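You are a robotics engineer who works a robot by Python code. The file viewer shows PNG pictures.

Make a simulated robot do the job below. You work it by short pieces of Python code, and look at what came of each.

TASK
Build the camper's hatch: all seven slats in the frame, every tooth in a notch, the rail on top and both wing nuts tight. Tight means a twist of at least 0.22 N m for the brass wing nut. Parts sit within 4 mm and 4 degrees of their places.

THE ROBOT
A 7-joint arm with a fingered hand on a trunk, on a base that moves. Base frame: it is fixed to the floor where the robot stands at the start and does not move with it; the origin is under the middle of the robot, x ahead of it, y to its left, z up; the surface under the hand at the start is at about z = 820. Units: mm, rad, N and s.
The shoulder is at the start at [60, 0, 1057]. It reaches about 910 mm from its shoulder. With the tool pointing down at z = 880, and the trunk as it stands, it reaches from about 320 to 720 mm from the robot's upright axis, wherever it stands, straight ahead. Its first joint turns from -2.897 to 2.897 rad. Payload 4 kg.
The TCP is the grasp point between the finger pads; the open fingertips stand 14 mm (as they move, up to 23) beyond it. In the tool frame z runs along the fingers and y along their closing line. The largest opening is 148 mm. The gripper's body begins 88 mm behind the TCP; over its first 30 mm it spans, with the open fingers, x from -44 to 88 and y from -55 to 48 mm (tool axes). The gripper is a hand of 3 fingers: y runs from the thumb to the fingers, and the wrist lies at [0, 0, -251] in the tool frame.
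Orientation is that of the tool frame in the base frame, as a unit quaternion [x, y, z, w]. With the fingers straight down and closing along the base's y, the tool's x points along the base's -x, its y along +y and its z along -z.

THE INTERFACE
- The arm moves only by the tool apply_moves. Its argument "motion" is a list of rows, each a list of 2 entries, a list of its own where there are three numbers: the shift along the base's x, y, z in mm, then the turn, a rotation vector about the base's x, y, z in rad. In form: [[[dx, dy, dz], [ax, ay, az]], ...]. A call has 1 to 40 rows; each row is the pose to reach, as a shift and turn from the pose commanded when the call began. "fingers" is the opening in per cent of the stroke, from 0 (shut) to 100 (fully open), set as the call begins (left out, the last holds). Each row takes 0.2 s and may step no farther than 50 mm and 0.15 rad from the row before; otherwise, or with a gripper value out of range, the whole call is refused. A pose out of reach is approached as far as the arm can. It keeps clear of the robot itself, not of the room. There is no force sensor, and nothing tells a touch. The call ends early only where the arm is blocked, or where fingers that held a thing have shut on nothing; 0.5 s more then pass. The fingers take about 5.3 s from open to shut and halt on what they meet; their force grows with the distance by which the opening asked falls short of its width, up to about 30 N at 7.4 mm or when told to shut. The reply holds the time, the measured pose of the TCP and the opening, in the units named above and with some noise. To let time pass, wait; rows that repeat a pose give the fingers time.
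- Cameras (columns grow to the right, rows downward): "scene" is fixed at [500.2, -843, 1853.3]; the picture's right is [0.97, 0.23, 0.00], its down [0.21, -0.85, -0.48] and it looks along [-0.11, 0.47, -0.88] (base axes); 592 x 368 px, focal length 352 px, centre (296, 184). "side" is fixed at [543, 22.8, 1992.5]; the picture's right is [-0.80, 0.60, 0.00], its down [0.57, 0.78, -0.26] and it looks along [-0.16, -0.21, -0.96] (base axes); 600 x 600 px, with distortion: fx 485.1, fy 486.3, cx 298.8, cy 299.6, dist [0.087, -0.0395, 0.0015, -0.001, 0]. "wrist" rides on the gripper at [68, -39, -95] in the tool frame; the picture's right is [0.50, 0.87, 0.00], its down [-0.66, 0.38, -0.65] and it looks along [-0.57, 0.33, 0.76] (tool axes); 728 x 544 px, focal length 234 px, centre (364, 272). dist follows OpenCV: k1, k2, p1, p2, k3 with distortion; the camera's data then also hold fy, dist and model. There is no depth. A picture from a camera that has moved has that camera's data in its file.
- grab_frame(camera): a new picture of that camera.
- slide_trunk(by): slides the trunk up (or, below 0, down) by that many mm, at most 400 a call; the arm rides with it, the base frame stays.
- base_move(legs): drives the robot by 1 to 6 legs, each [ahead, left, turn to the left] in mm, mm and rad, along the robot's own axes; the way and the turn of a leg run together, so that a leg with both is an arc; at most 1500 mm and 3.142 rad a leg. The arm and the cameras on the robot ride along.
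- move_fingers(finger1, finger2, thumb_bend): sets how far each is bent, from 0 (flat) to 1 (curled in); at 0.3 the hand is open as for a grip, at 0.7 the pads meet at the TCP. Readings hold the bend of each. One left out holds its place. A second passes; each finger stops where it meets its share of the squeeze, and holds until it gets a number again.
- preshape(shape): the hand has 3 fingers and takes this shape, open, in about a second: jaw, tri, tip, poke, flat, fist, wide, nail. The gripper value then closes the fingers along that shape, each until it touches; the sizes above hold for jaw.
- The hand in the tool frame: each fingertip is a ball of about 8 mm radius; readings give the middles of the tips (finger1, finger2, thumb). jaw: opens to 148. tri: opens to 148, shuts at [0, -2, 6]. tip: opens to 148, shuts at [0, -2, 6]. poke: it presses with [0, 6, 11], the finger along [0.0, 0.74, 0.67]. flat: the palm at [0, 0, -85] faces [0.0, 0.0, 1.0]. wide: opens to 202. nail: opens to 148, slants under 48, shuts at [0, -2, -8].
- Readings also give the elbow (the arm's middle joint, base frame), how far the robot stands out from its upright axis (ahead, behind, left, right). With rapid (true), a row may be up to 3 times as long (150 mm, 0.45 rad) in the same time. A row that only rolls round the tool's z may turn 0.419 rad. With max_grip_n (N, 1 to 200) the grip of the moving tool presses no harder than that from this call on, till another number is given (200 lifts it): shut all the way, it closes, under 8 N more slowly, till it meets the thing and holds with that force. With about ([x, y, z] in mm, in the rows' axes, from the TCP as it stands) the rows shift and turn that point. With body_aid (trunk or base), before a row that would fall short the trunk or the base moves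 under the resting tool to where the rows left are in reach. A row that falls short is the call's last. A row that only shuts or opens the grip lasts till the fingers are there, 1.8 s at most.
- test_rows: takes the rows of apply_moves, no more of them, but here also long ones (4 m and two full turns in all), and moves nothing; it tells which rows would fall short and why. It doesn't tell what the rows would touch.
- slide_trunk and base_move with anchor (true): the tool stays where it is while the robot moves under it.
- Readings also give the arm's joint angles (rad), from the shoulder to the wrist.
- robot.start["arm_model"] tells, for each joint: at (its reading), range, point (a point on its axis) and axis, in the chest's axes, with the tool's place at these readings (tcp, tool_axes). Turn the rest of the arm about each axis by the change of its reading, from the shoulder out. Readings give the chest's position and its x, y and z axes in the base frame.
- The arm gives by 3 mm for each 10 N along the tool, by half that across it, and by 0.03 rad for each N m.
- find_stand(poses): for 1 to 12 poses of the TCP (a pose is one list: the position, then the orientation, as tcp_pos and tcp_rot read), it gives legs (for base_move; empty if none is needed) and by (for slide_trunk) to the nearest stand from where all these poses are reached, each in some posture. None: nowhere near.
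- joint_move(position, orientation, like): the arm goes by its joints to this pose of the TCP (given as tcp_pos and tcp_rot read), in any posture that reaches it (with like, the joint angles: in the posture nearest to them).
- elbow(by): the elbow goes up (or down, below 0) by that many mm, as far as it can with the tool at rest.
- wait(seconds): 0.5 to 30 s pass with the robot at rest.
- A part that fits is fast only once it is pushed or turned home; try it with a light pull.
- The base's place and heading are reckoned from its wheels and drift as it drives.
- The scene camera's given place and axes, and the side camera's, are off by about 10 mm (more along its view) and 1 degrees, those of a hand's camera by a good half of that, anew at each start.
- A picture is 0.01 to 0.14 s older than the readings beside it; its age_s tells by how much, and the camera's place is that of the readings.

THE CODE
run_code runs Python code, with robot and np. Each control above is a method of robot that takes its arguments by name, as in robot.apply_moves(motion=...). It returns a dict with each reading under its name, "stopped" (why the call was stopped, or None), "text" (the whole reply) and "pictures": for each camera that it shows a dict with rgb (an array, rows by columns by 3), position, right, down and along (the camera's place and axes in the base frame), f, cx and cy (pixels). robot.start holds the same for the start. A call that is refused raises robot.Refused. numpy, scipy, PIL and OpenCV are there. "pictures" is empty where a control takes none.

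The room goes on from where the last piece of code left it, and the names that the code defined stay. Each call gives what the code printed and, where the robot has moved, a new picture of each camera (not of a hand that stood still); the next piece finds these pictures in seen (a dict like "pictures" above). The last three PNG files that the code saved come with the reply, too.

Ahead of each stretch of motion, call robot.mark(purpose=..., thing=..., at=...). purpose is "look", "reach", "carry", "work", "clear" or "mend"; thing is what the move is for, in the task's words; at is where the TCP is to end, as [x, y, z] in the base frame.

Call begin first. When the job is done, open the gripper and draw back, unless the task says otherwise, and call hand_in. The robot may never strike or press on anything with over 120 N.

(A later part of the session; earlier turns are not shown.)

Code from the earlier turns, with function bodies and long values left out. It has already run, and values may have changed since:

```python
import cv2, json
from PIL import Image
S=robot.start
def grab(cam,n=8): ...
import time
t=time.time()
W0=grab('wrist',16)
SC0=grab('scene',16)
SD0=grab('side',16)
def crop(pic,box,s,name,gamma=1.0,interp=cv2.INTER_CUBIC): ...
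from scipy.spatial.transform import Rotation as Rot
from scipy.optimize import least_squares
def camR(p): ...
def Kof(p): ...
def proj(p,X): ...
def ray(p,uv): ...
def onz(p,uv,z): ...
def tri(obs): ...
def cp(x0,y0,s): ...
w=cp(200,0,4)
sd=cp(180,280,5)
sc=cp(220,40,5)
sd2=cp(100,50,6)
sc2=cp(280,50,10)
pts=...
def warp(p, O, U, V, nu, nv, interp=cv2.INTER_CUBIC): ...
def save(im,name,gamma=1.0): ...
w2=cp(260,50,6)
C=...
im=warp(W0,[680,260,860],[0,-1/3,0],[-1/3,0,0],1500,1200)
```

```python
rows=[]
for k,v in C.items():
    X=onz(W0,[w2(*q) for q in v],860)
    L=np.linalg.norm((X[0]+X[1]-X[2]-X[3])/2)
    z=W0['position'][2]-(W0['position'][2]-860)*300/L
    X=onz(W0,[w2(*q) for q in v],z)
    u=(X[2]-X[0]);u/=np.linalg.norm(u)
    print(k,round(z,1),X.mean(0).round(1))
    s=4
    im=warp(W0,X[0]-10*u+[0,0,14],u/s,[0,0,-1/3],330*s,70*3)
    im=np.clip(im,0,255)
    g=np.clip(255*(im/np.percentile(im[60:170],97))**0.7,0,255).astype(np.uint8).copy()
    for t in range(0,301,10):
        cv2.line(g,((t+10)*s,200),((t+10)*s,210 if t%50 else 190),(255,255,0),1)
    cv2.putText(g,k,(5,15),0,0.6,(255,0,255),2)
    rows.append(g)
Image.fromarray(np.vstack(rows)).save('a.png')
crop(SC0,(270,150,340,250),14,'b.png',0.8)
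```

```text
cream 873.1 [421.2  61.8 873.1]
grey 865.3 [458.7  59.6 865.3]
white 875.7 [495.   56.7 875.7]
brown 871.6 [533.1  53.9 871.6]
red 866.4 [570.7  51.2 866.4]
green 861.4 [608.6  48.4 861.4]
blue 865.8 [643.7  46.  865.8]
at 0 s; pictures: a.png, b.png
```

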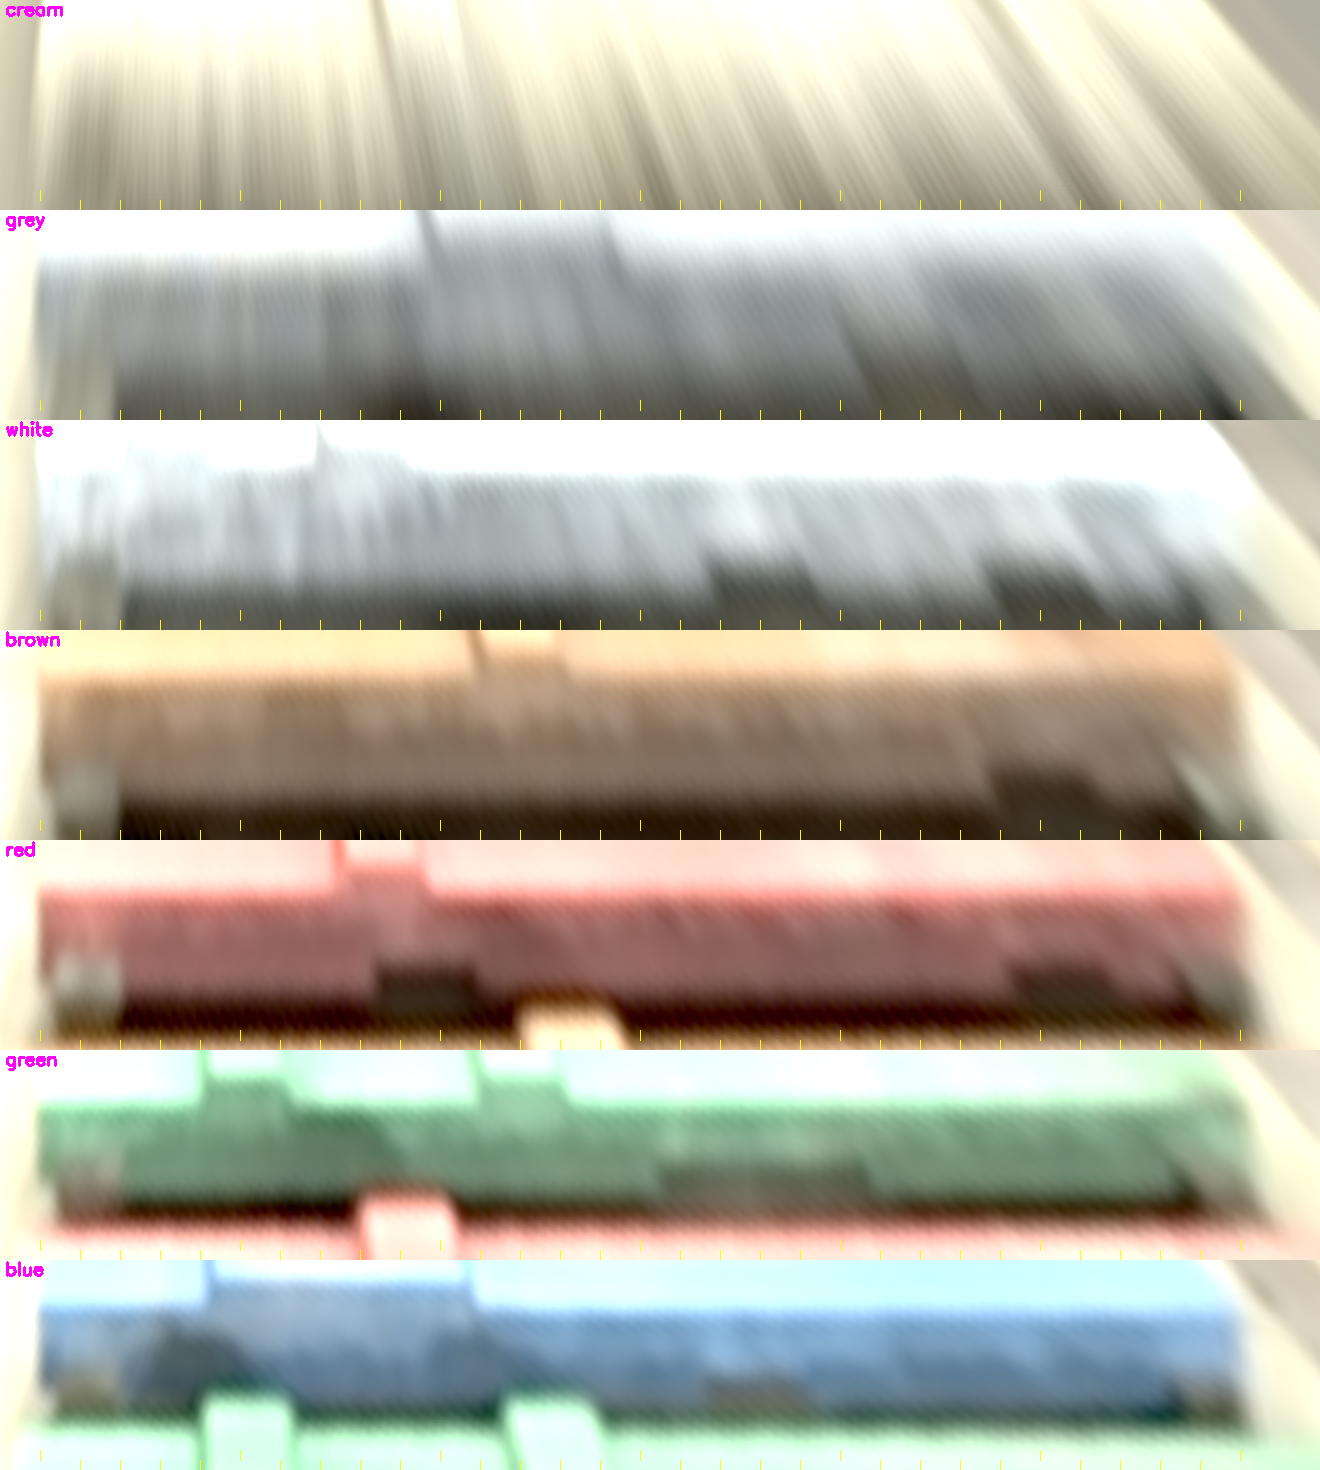

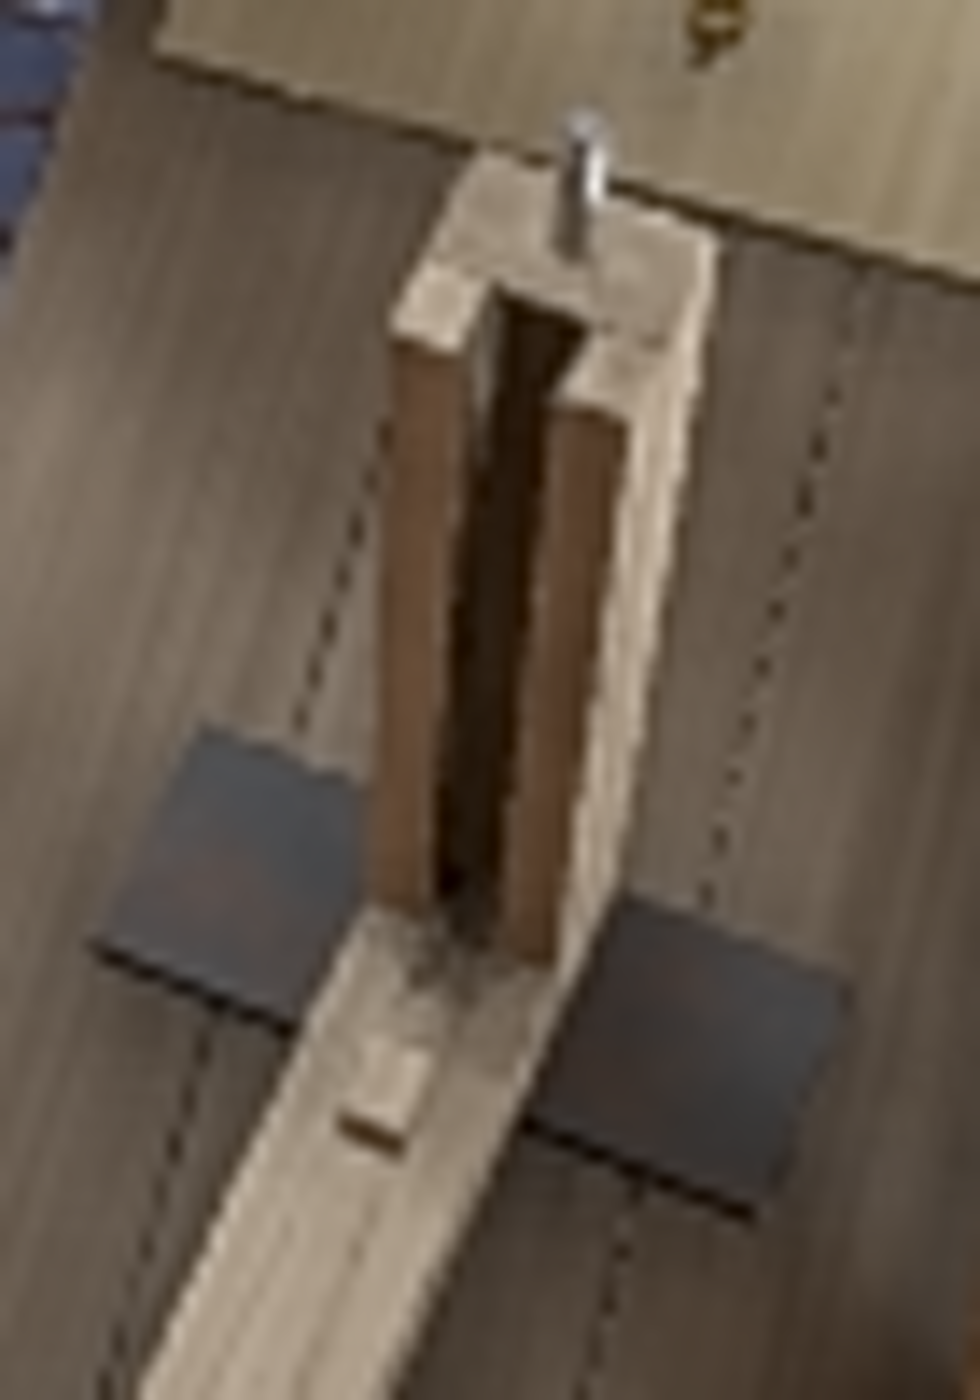

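```python
crop(SC0,(110,0,330,260),5,'a.png',0.6)
crop(SD0,(300,130,600,470),4,'b.png',0.6)
crop(W0,(380,0,728,200),4,'c.png',0.6)
for n,p,uv,z in [('wheelW',W0,(475,46),40),('wheelSD',SD0,(420,417),40),('edgeW1',W0,(410,0),820),('edgeW2',W0,(543,137),820),('edgeSC1',SC0,(220,318),820),('edgeSC2',SC0,(309,60),820),('edgeSD1',SD0,(181,108),820),('edgeSD2',SD0,(441,458),820)]:
    print(n,onz(p,uv,z).round())
```

```text
wheelW [121. 286.  40.]
wheelSD [129. 254.  40.]
edgeW1 [302. -27. 820.]
edgeW2 [312. 262. 820.]
edgeSC1 [ 262. -751.  820.]
edgeSC2 [281. 294. 820.]
edgeSD1 [ 289. -866.  820.]
edgeSD2 [315. 257. 820.]
at 0 s; pictures: a.png, b.png, c.png
```

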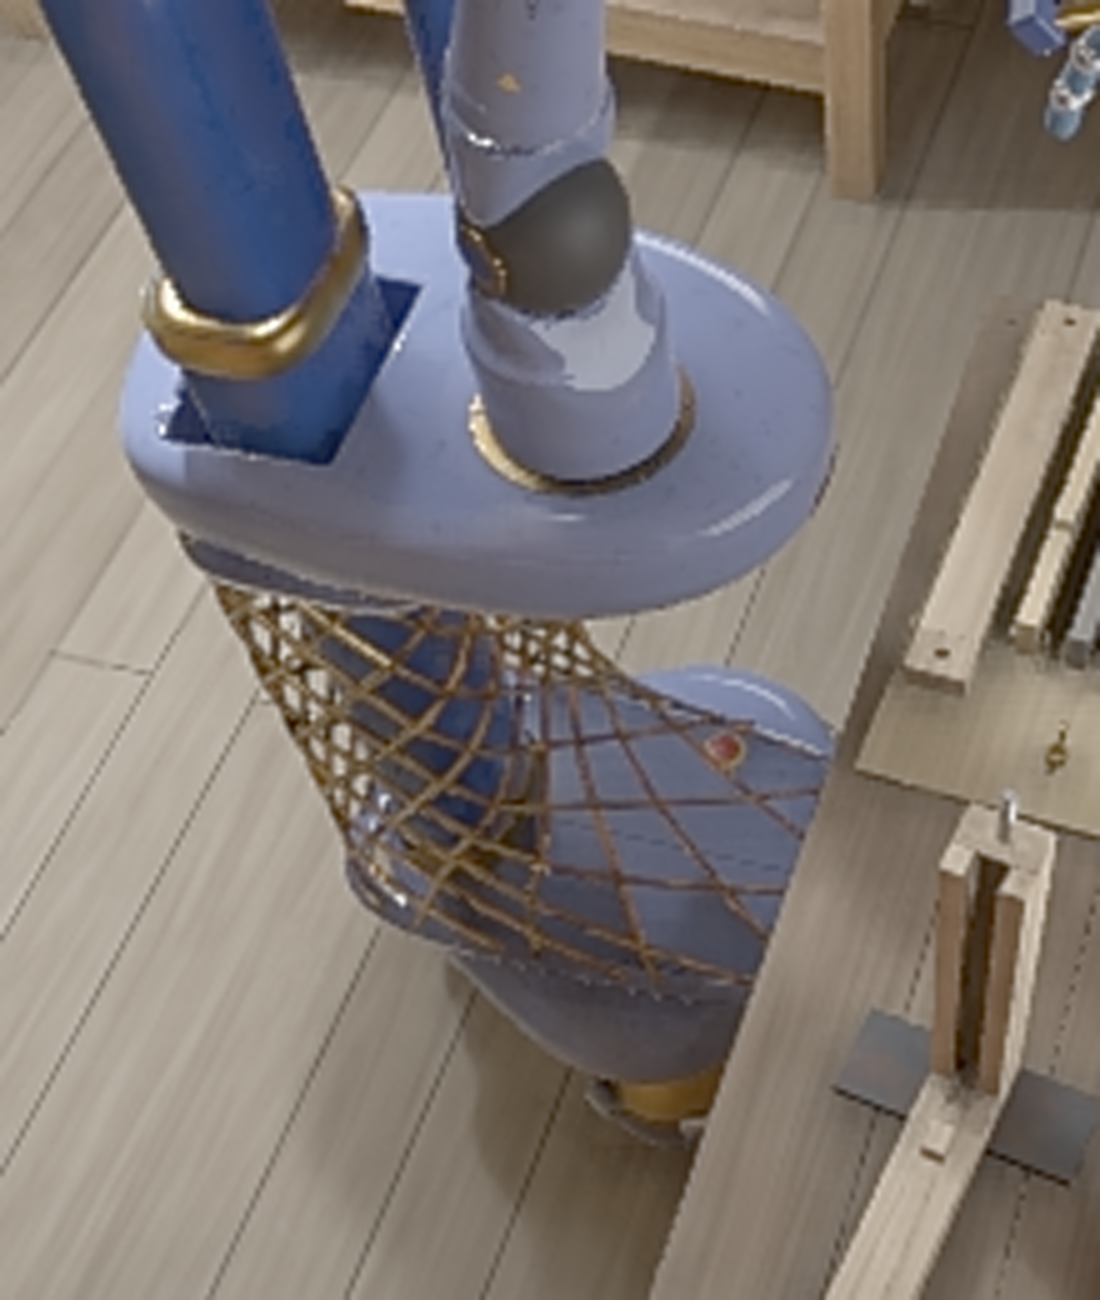

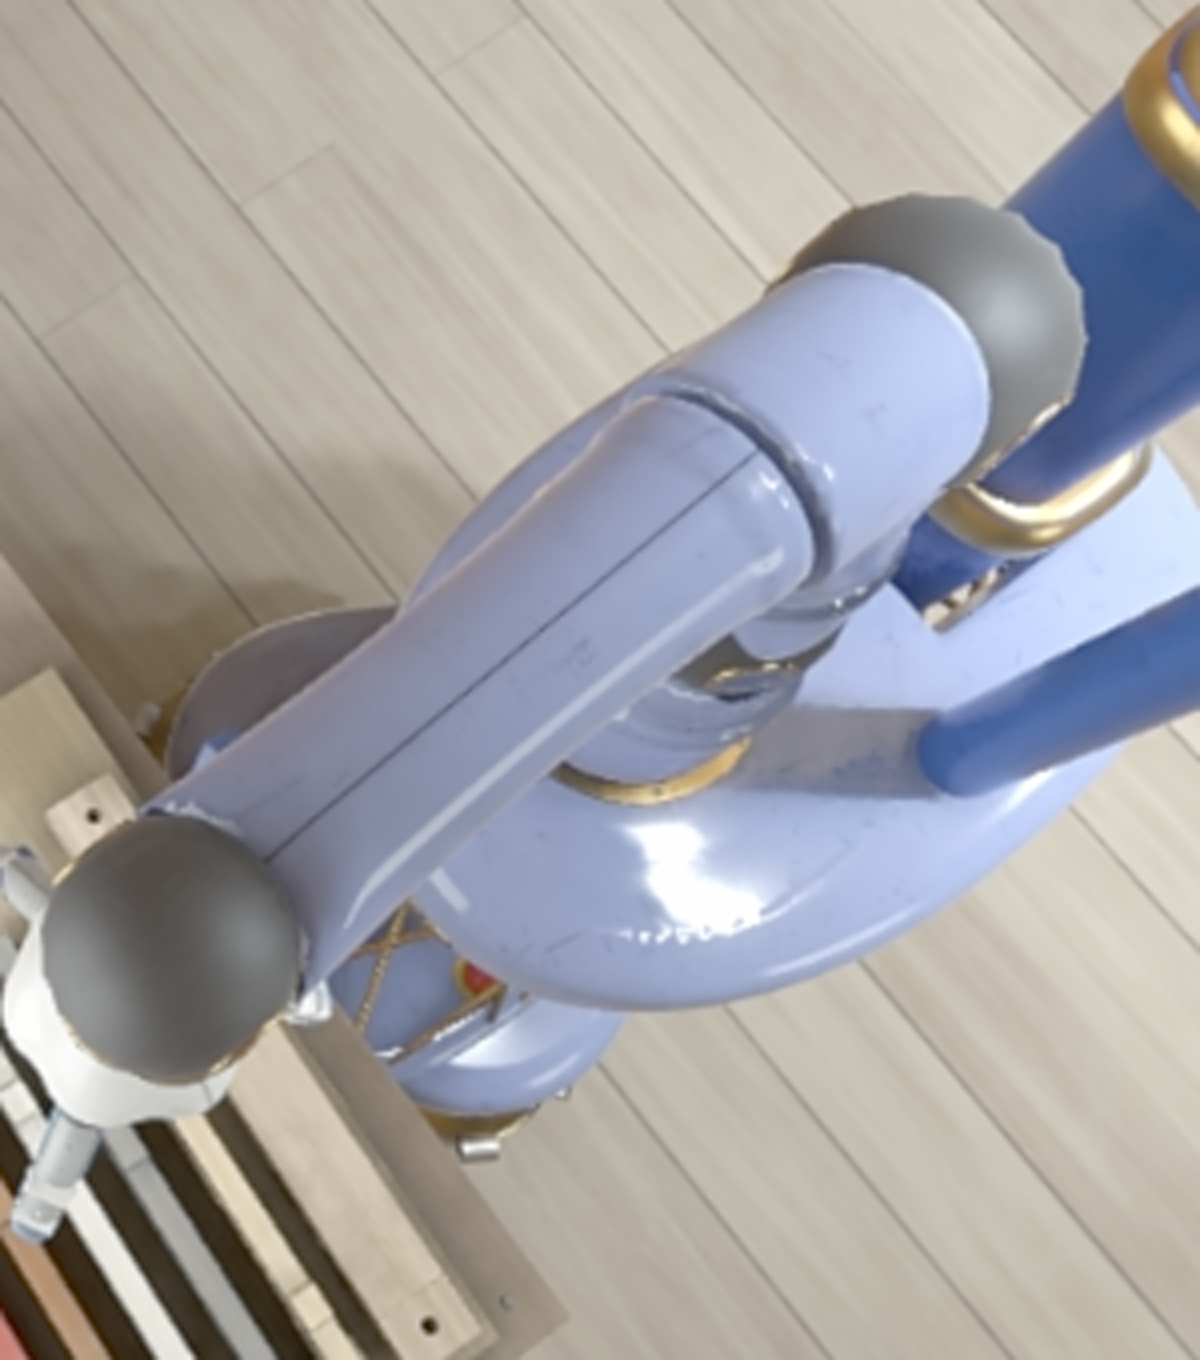

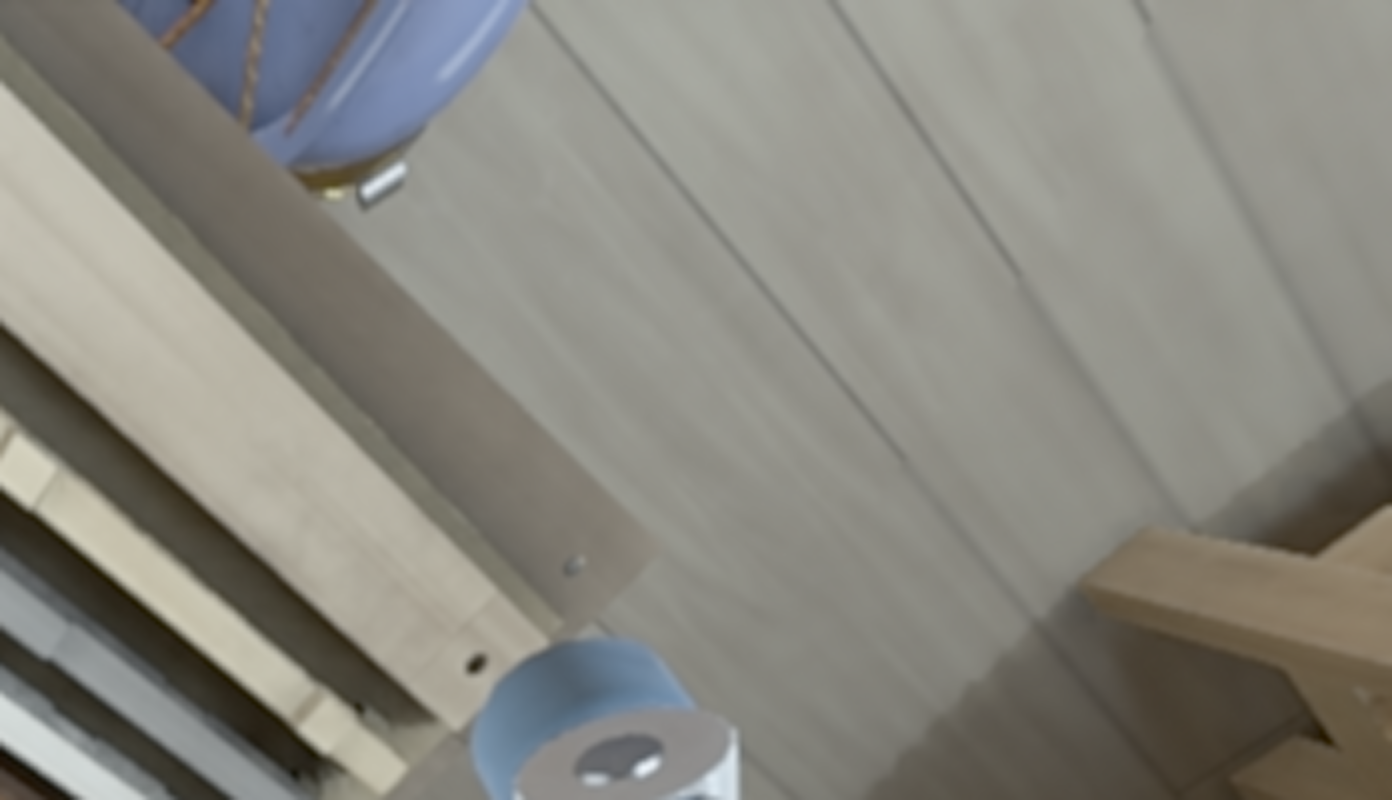

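```python
def adj(p,d):
    q=dict(p); R=Rot.from_rotvec(d[3:6]).as_matrix()
    q['position']=p['position']+d[:3]
    for k in('right','down','along'): q[k]=R@p[k]
    return q
names=list(pts); cams=[W0,SD0,SC0]
def ci(p): return [i for i,c in enumerate(cams) if c is p][0]
def res(x):
    cs=[adj(c,x[6*i:6*i+6]) for i,c in enumerate(cams)]
    X=x[18:].reshape(-1,3); r=[]
    for n,Xn in zip(names,X):
        for p,uv in pts[n]: r+=list((proj(cs[ci(p)],Xn)[0]-uv)/0.4)
        if n.startswith(('foot','board')): r.append((Xn[2]-826)/2)
    D=dict(zip(names,X))
    r.append((D['studN'][2]-D['studF'][2])/1); r.append((D['holeA'][2]-D['holeB'][2])/.5); r.append((D['whiteA'][2]-D['whiteB'][2])/.5)
    r+=list(x[:3]/4)+list(x[3:6]/0.007)+list(x[6:9]/10)+list(x[9:12]/0.015)+list(x[12:15]/10)+list(x[15:18]/0.015)
    return np.array(r)
x0=np.r_[np.zeros(18),np.concatenate([tri(pts[n])[0] for n in names])]
s=least_squares(res,x0); print(s.cost,s.x[:18].reshape(3,6).round(4))
for n,X in zip(names,s.x[18:].reshape(-1,3)): print(n,X.round(1))
cal0=s.x[:18].reshape(3,6).copy()
def toolR(psi): return Rot.from_rotvec([0,0,psi])*Rot.from_quat([0,1,0,0])
poses=[[644,46,862]+list(toolR(1.495).as_quat()),[417,-585,1170]+list(toolR(-1.735).as_quat()),[417,-585,880]+list(toolR(-1.735).as_quat()),[390,-750,1160]+list(toolR(-1.735).as_quat()),[365,45,850]+list(toolR(-1.645).as_quat())]
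print(robot.find_stand(poses=poses))
```

```text
8.953350475008225 [[-7.4380e-01  2.8180e-01  4.2989e+00 -3.2000e-03  2.0000e-04  6.0000e-04]
 [ 1.6842e+00 -6.3452e+00 -6.1389e+00  1.0100e-02  6.4000e-03 -3.5000e-03]
 [ 2.9647e+00  4.5832e+00 -1.5259e+00 -1.6200e-02 -1.9500e-02 -3.3000e-03]]
holeA [ 357.5 -116.5  849.7]
holeB [380.  218.2 849.7]
nut1 [ 449.3 -170.1  833.7]
nut2 [ 539.6 -176.6  833.3]
studN [ 449.6 -407.7 1153.7]
studF [ 393.1 -738.2 1153.7]
footN1 [ 372.7 -383.7  825.5]
footN2 [ 528.1 -411.1  824.6]
footF1 [ 311.8 -736.5  826.7]
footF2 [ 466.2 -763.7  826. ]
board1 [ 316.2 -208.6  825.8]
board2 [ 655.7 -232.1  826.6]
whiteA [486.  -94.8 866.5]
whiteB [508.8 212.  866.6]
{'stopped': None, 'text': 'legs: None\nby: None', 'legs': None, 'by': None, 'pictures': {}}
at 0 s; pictures: scene, wrist, side
```

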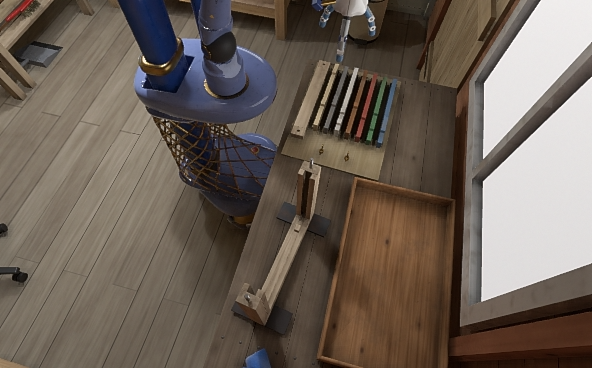

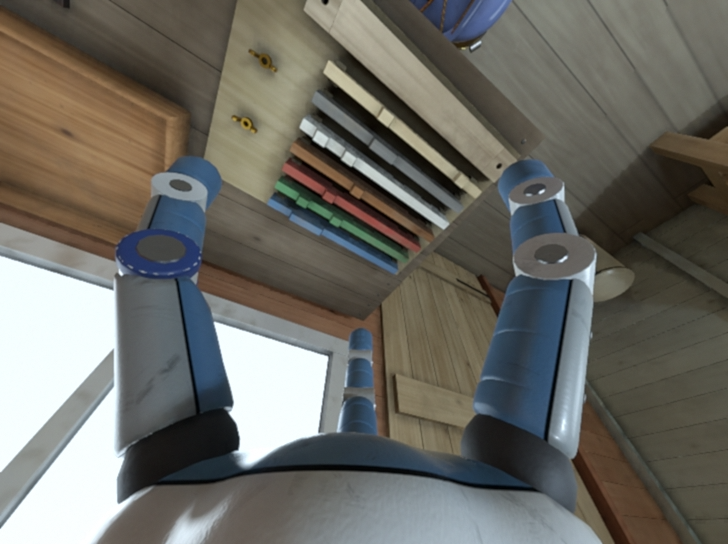

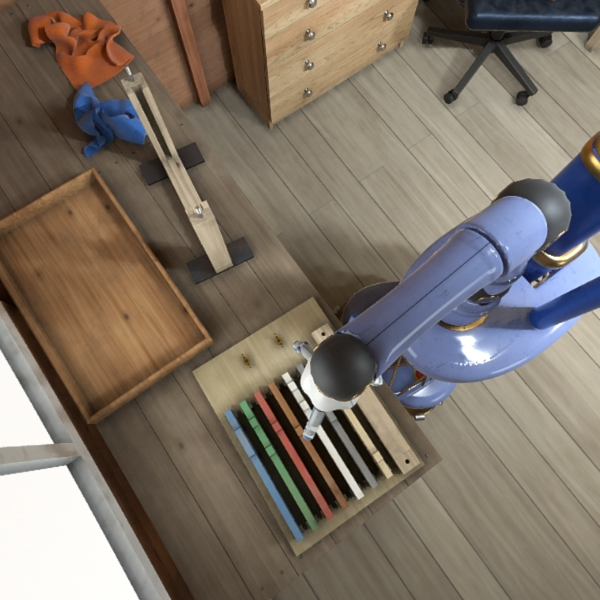

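```python
for sub in ([0,1,2,4],[1,2,3,4],[0,3],[0],[3],[1]):
    print(sub,robot.find_stand(poses=[poses[i] for i in sub])['text'].replace('\n',' '))
for dx in (230,240,250,260,270):
    print(dx,robot.test_rows(motion=[[[dx,0,-310],[0,0,0]]])['text'])
for dx in (150,170,190,200):
    print(dx,robot.test_rows(motion=[[[dx,0,-100],[0,0,0]]])['text'])
```

```text
[0, 1, 2, 4] legs: None by: None
[1, 2, 3, 4] legs: [[0.0, -375.0, 0.0]] by: 0.0
[0, 3] legs: None by: None
[0] legs: [[75.0, 0.0, 0.0]] by: 0.0
[3] legs: [[0.0, -525.0, 0.0]] by: 0.0
[1] legs: [[0.0, -450.0, 0.0]] by: 0.0
230 every row is in reach
fingertips at the last pose, as now bent (base frame): [[612.0, 36.0, 858.0], [754.0, 36.0, 858.0], [683.0, -87.0, 858.0]]
240 every row is in reach
fingertips at the last pose, as now bent (base frame): [[622.0, 36.0, 858.0], [764.0, 36.0, 858.0], [693.0, -87.0, 858.0]]
250 every row is in reach
fingertips at the last pose, as now bent (base frame): [[632.0, 36.0, 858.0], [774.0, 36.0, 858.0], [703.0, -87.0, 858.0]]
260 every row is in reach
fingertips at the last pose, as now bent (base frame): [[642.0, 36.0, 858.0], [784.0, 36.0, 858.0], [713.0, -87.0, 858.0]]
270 every row is in reach
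fingertips at the last pose, as now bent (base frame): [[652.0, 36.0, 858.0], [794.0, 36.0, 858.0], [723.0, -87.0, 858.0]]
150 every row is in reach
fingertips at the last pose, as now bent (base frame): [[532.0, 36.0, 1068.0], [674.0, 36.0, 1068.0], [603.0, -87.0, 1068.0]]
170 every row is in reach
fingertips at the last pose, as now bent (base frame): [[552.0, 36.0, 1068.0], [694.0, 36.0, 1068.0], [623.0, -87.0, 1068.0]]
190 every row is in reach
fingertips at the last pose, as now bent (base frame): [[572.0, 36.0, 1068.0], [714.0, 36.0, 1068.0], [643.0, -87.0, 1068.0]]
200 every row is in reach
fingertips at the last pose, as now bent (base frame): [[582.0, 36.0, 1068.0], [724.0, 36.0, 1068.0], [653.0, -87.0, 1068.0]]
at 0 s; pictures: scene, wrist, side
```

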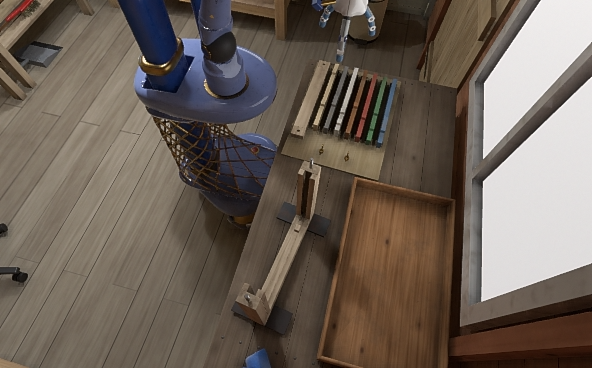

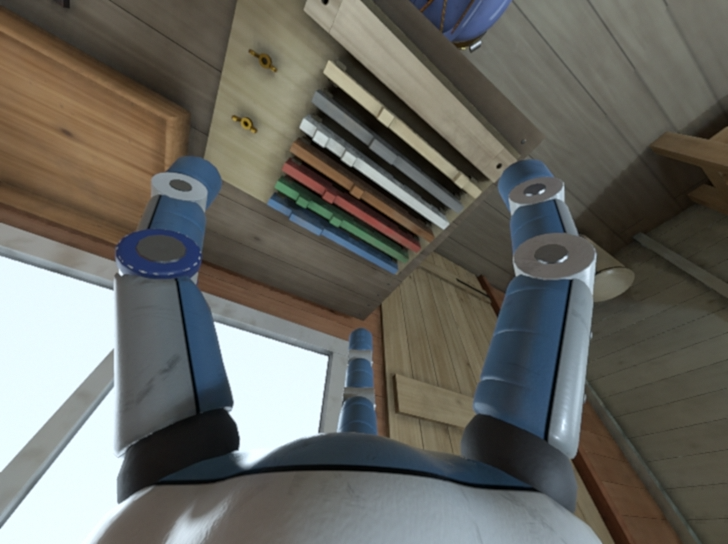

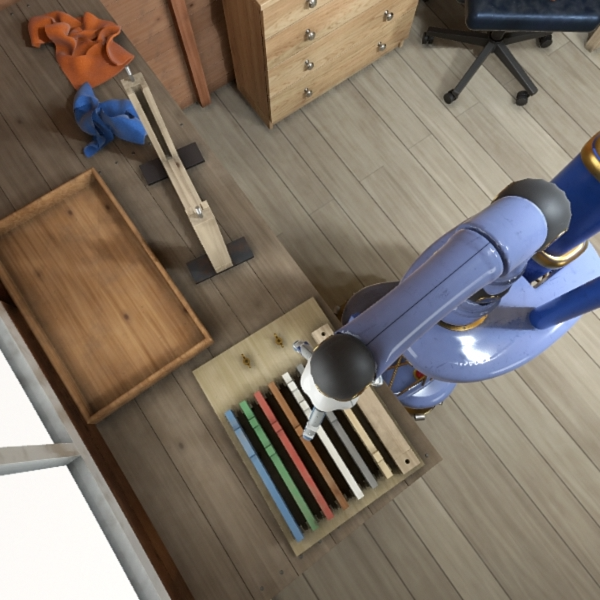

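```python
robot.mark(purpose='reach',thing='brown slat (stand between the rack and the frame)',at=[453,-5,1174])
r=robot.slide_trunk(by=90,anchor=True); print(r['text'])
r=robot.base_move(legs=[[40,-255,0]],anchor=True); print(r['text'])
```

```text
time: 2.1
tcp_pos: [452.9, -4.4, 1173.1]
tcp_rot: [0.0, 1.0, 0.0, -0.001]
opening: 147.8
shape: jaw
bend: [0.3, 0.3, 0.3]
fingertips: [[71.0, 40.8, 6.8], [-71.2, 41.2, 5.6], [-0.3, -81.9, 5.7]]
joint angles: [0.56, 0.127, 0.602, 1.74, -0.073, 1.299, -1.511]
elbow: [130.4, -21.1, 1476.1]
trunk travel left (down, up): [-582.0, 8.0]
robot x, y, heading: [-0.0, 2.7, -0.003]
stands out: [536.0, 285.0, 303.0, 261.0]
chest position: [0.3, -0.5, 1147.0]
chest axes: [[1.0, 0.0, -0.0001], [0.0, 1.0, 0.0], [0.0001, 0.0, 1.0]]
time: 7.7
tcp_pos: [454.5, -3.2, 1173.5]
tcp_rot: [0.001, 1.0, 0.0, -0.001]
opening: 147.8
shape: jaw
bend: [0.3, 0.3, 0.3]
fingertips: [[71.0, 40.8, 6.8], [-71.2, 41.2, 5.6], [-0.3, -81.9, 5.7]]
joint angles: [0.019, 0.291, 0.794, 1.59, -0.213, 1.347, -0.77]
elbow: [222.7, -228.7, 1460.4]
trunk travel left (down, up): [-582.0, 8.0]
robot x, y, heading: [43.3, -254.6, -0.003]
stands out: [496.0, 315.0, 314.0, 314.0]
chest position: [41.0, -253.3, 1147.0]
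chest axes: [[1.0, -0.0014, 0.0], [0.0014, 1.0, -0.0003], [0.0, 0.0003, 1.0]]
at 8 s; pictures: scene, wrist, side
```

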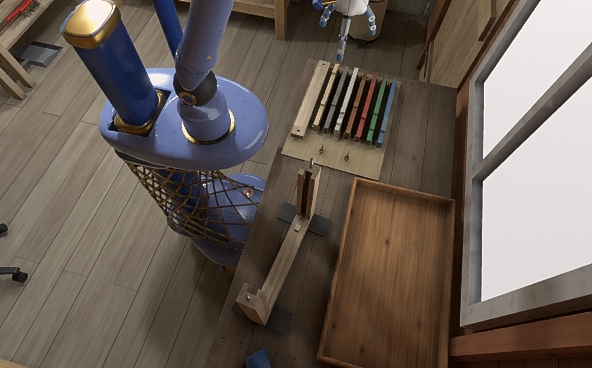

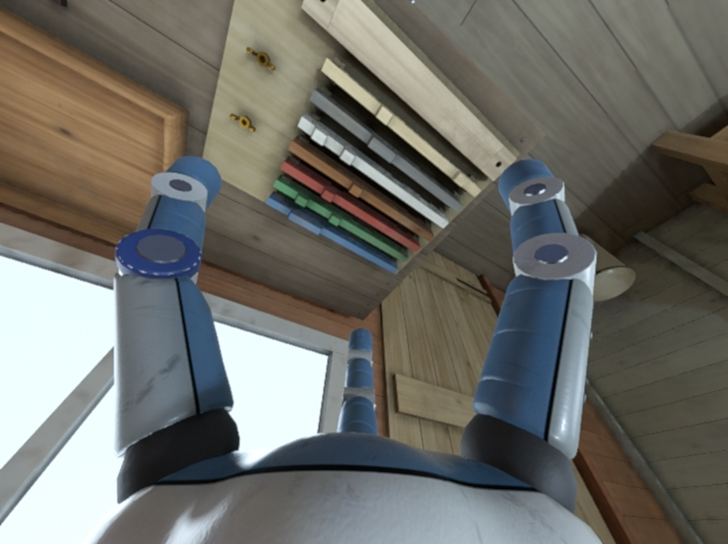

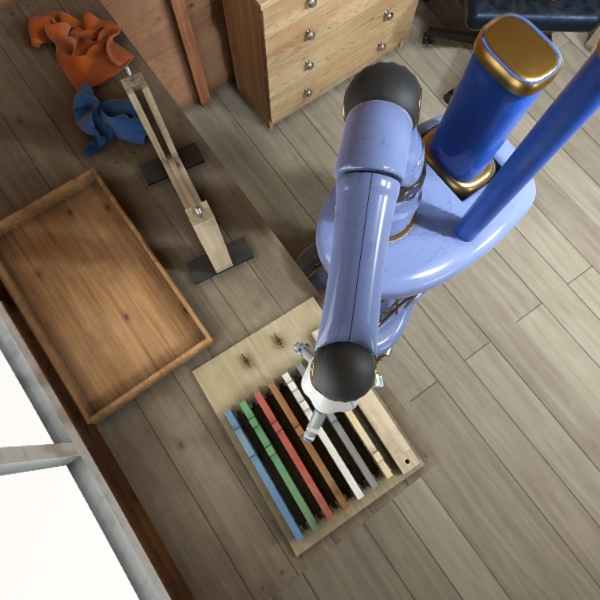

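```python
LOG=[]; VIEWS=[]
def rd(r):
    return np.array(r['tcp_pos']),Rot.from_quat(r['tcp_rot'])
def view(r,n=8,name=None,fixed=False):
    p=grab('wrist',n); p['r']={k:v for k,v in r.items() if k!='pictures'}; p['name']=name
    p['cmd']=(cmdP.copy(),cmdR)
    if fixed: p['SD']=grab('side',n); p['SC']=grab('scene',n)
    VIEWS.append(p); return p
cmdP,cmdR=rd(r); last=r
W1=view(r,8,'stand',True)
for p,rr in((W0,S),(W1,r)):
    t,R=rd(rr); print(R.inv().apply(p['position']-t).round(1), (camR(p)@R.as_matrix()).round(4).tolist(), p['right'],p['down'],p['along'])
for i in range(3):
    q=robot.grab_frame(camera='wrist')['pictures']['wrist']; print(q['position'],q['right'],q['along'])
print(seen['side']['position'],seen['scene']['position'],seen['wrist']['position'])
print(robot.test_rows(motion=[[[0,0,0],[0,0,0]]])['text'])
AM=S['arm_model']
def fk(q,chest=None,axes=None,all=False):
    Rm=np.eye(3);t=np.zeros(3);ps=[]
    for i in range(7):
        a=np.array(AM['axis'][i]);a/=np.linalg.norm(a);p=np.array(AM['point'][i])
        ps.append(Rm@p+t)
        Ri=Rot.from_rotvec(a*(q[i]-AM['at'][i])).as_matrix()
        t=t+Rm@(p-Ri@p);Rm=Rm@Ri
    T=Rm@np.array(AM['tcp'])+t; RT=Rm@np.array(AM['tool_axes']).T
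    if chest is not None:
        A=np.array(axes).T; T=A@T+chest; RT=A@RT; ps=[A@p+chest for p in ps]
    return (T,RT,np.array(ps)) if all else (T,RT)
print(fk(r['joint angles'],r['chest position'],r['chest axes']))
```

```text
[ 64.6 -40.  -95.8] [[0.4997, 0.8662, 0.001], [-0.6532, 0.3776, -0.6564], [-0.5689, 0.3273, 0.7545]] [-0.4997  0.8662  0.    ] [0.6545 0.3776 0.6551] [ 0.5674  0.3273 -0.7556]
[ 67.  -38.8 -95.6] [[0.5002, 0.8659, 0.0024], [-0.6535, 0.3793, -0.6551], [-0.5681, 0.3261, 0.7556]] [-0.4985  0.8669 -0.0014] [0.6555 0.378  0.6537] [ 0.5673  0.325  -0.7567]
[ 387.6  -41.9 1269.2] [-0.4985  0.8669 -0.0014] [ 0.5673  0.325  -0.7567]
[ 387.6  -41.9 1269.2] [-0.4985  0.8669 -0.0014] [ 0.5673  0.325  -0.7567]
[ 387.6  -41.9 1269.2] [-0.4985  0.8669 -0.0014] [ 0.5673  0.325  -0.7567]
[ 543.    22.8 1992.5] [ 500.2 -843.  1853.3] [ 387.6  -41.9 1269.2]
every row is in reach
fingertips at the last pose, as now bent (base frame): [[383.0, 38.0, 1168.0], [525.0, 38.0, 1169.0], [454.0, -85.0, 1169.0]]
(array([ 454.23064624,   -3.28826281, 1175.4529822 ]), array([[-9.99996249e-01,  1.16308531e-03,  2.95256566e-03],
       [ 1.16436927e-03,  1.00000045e+00,  5.35022597e-04],
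       [-2.95176836e-03,  5.38157617e-04, -9.99995849e-01]]))
at 8 s; pictures: scene, wrist, side
```

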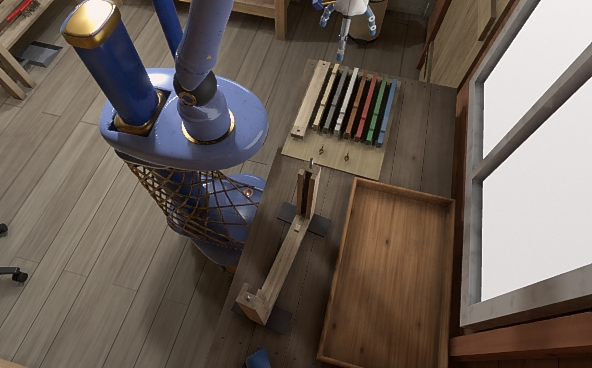

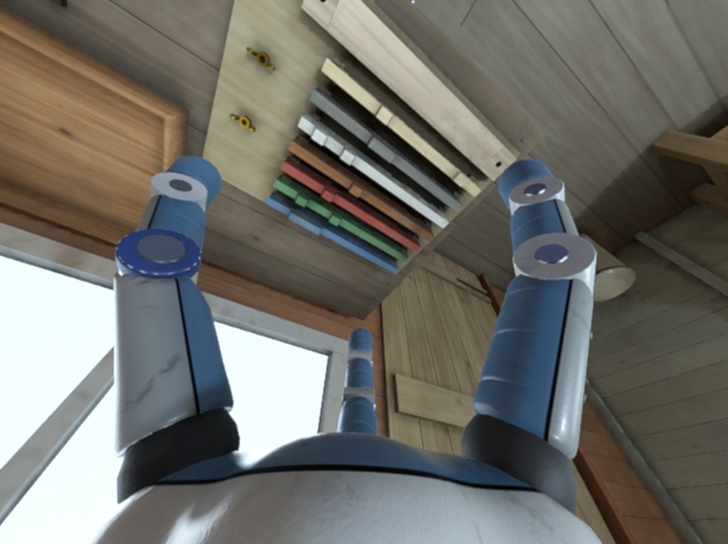

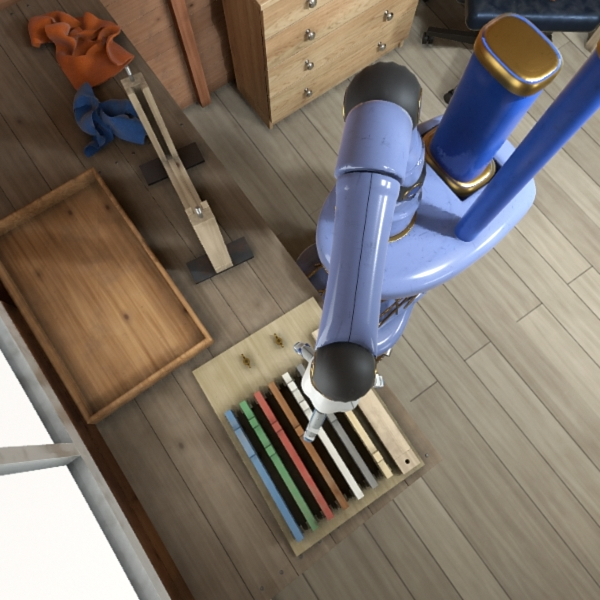

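```python
cmdPsi=float((cmdR*Rot.from_quat([0,1,0,0]).inv()).as_rotvec()[2]); cmdTilt=np.zeros(3)
print((cmdR*Rot.from_quat([0,1,0,0]).inv()).as_rotvec())
def poseR(psi,tilt): return Rot.from_rotvec(tilt)*toolR(psi)
cmdR=poseR(cmdPsi,cmdTilt)
def plan(wps,v=40,w=0.13,smooth=0,ease=True,nmin=1):
    # wps: (pos,psi[,tilt]); returns list of 7-vectors pos,psi,tilt
    Q=[np.r_[cmdP,cmdPsi,cmdTilt]]
    for wp in wps:
        Q.append(np.r_[wp[0],Q[-1][3] if wp[1] is None else wp[1],wp[2] if len(wp)>2 else Q[-1][4:]])
    Q=np.array(Q,float)
    if smooth and len(Q)>2:
        O=[Q[0]]
        for i in range(1,len(Q)-1):
            la=np.linalg.norm(Q[i,:3]-Q[i-1,:3]);lb=np.linalg.norm(Q[i+1,:3]-Q[i,:3])
            a=Q[i]+(Q[i-1]-Q[i])*min(.5,smooth/max(la,1e-6)); b=Q[i]+(Q[i+1]-Q[i])*min(.5,smooth/max(lb,1e-6))
            for t in np.linspace(0,1,9): O.append((1-t)**2*a+2*t*(1-t)*Q[i]+t*t*b)
        O.append(Q[-1]);Q=np.array(O)
    d=np.diff(Q,axis=0)
    c=np.maximum(np.linalg.norm(d[:,:3],axis=1)/v,np.linalg.norm(d[:,3:],axis=1)/w)
    s=np.r_[0,np.cumsum(c+1e-9)]
    if ease and s[-1]>1:
        n=int(np.ceil(s[-1]))
        while True:
            sp=np.minimum(1,np.minimum(np.arange(1,n+1),np.arange(n,0,-1))/2.5)
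            if sp.sum()>=s[-1] and n>=nmin: break
            n+=1
    else:
        n=max(nmin,int(np.ceil(s[-1]-1e-6))); sp=np.ones(n)
    ss=np.cumsum(sp)/sp.sum()*s[-1]
    return np.array([np.interp(ss,s,Q[:,k]) for k in range(7)]).T
def torows(T):
    return [[(t[:3]-cmdP).round(3).tolist(),(poseR(t[3],t[4:])*cmdR.inv()).as_rotvec().round(5).tolist()] for t in T]
def err(r):
    t,R=rd(r); return (t-cmdP).round(1),(R*cmdR.inv()).as_rotvec().round(4)
def go(wps,v=40,w=0.13,smooth=0,ease=True,nmin=1,quiet=False,**kw):
    global cmdP,cmdPsi,cmdTilt,cmdR,last
    T=plan(wps,v,w,smooth,ease,nmin)
    for i in range(0,len(T),40):
        Ti=T[i:i+40]
        r=robot.apply_moves(motion=torows(Ti),**kw); last=r
        cmdP=Ti[-1,:3].copy();cmdPsi=float(Ti[-1,3]);cmdTilt=Ti[-1,4:].copy();cmdR=poseR(cmdPsi,cmdTilt)
        LOG.append((cmdP.copy(),cmdPsi,cmdTilt.copy(),{k:v for k,v in r.items() if k!='pictures'}))
        if r['stopped']:
            print('STOPPED',r['text']); raise RuntimeError('stopped')
    if not quiet: print(len(T),'rows t',r['time'],'tcp',r['tcp_pos'],'err',*err(r),'open',r['opening'],'tips',r['fingertips'],'q',r['joint angles'],'elbow',r['elbow'],'chest',r['chest position'])
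    return r
robot.mark(purpose='reach',thing='brown slat',at=[538,56,860])
r=go([([497,27,1065],-0.85)]); W2=view(r,6,'in1',True)
r=go([([536,55,960],-1.645)]); W3=view(r,6,'in2',True)
print(r['text'])
for p in (W2,W3):
    t,R=rd(p['r']); print(R.inv().apply(p['position']-t).round(1), (camR(p)@R.as_matrix()).round(4).tolist())
crop(W2,(0,0,728,544),2,'a.png',0.7)
crop(W3,(0,0,728,544),2,'b.png',0.7)
```

```text
[ 0.     0.002 -0.002]
9 rows t 10.0 tcp [496.0, 28.0, 1064.7] err [-1.   1.  -0.3] [0.     0.     0.0006] open 147.8 tips [[71.0, 40.8, 6.8], [-71.2, 41.2, 5.6], [-0.3, -81.9, 5.7]] q [-0.22, 0.508, 0.552, 1.595, -0.288, 1.122, 0.12] elbow [284.1, -196.0, 1426.4] chest [41.2, -253.4, 1147.0]
8 rows t 12.1 tcp [536.1, 55.7, 961.2] err [0.1 0.7 1.2] [ 0.0016  0.0042 -0.0008] open 147.8 tips [[71.0, 40.8, 6.8], [-71.2, 41.2, 5.6], [-0.3, -81.9, 5.7]] q [-0.417, 0.749, 0.304, 1.473, -0.246, 0.96, 0.86] elbow [329.8, -137.9, 1370.4] chest [41.0, -253.4, 1147.0]
time: 12.1
tcp_pos: [536.1, 55.7, 961.2]
tcp_rot: [0.733, 0.68, -0.001, -0.002]
opening: 147.8
shape: jaw
bend: [0.3, 0.3, 0.3]
fingertips: [[71.0, 40.8, 6.8], [-71.2, 41.2, 5.6], [-0.3, -81.9, 5.7]]
joint angles: [-0.417, 0.749, 0.304, 1.473, -0.246, 0.96, 0.86]
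elbow: [329.8, -137.9, 1370.4]
joints allow a turn about the tool's z of: [2.967, -4.363]
trunk travel left (down, up): [-582.0, 8.0]
robot x, y, heading: [43.3, -254.5, -0.003]
stands out: [552.0, 315.0, 406.0, 314.0]
chest position: [41.0, -253.4, 1147.0]
chest axes: [[1.0, -0.0014, 0.0], [0.0014, 1.0, -0.0002], [0.0, 0.0002, 1.0]]
[ 67.6 -37.9 -96. ] [[0.4988, 0.8667, 0.0014], [-0.655, 0.3781, -0.6542], [-0.5676, 0.3254, 0.7563]]
[ 68.3 -38.6 -96.6] [[0.4982, 0.8671, 0.0002], [-0.6569, 0.3775, -0.6527], [-0.566, 0.3251, 0.7576]]
at 12 s; pictures: scene, wrist, side, a.png, b.png
```

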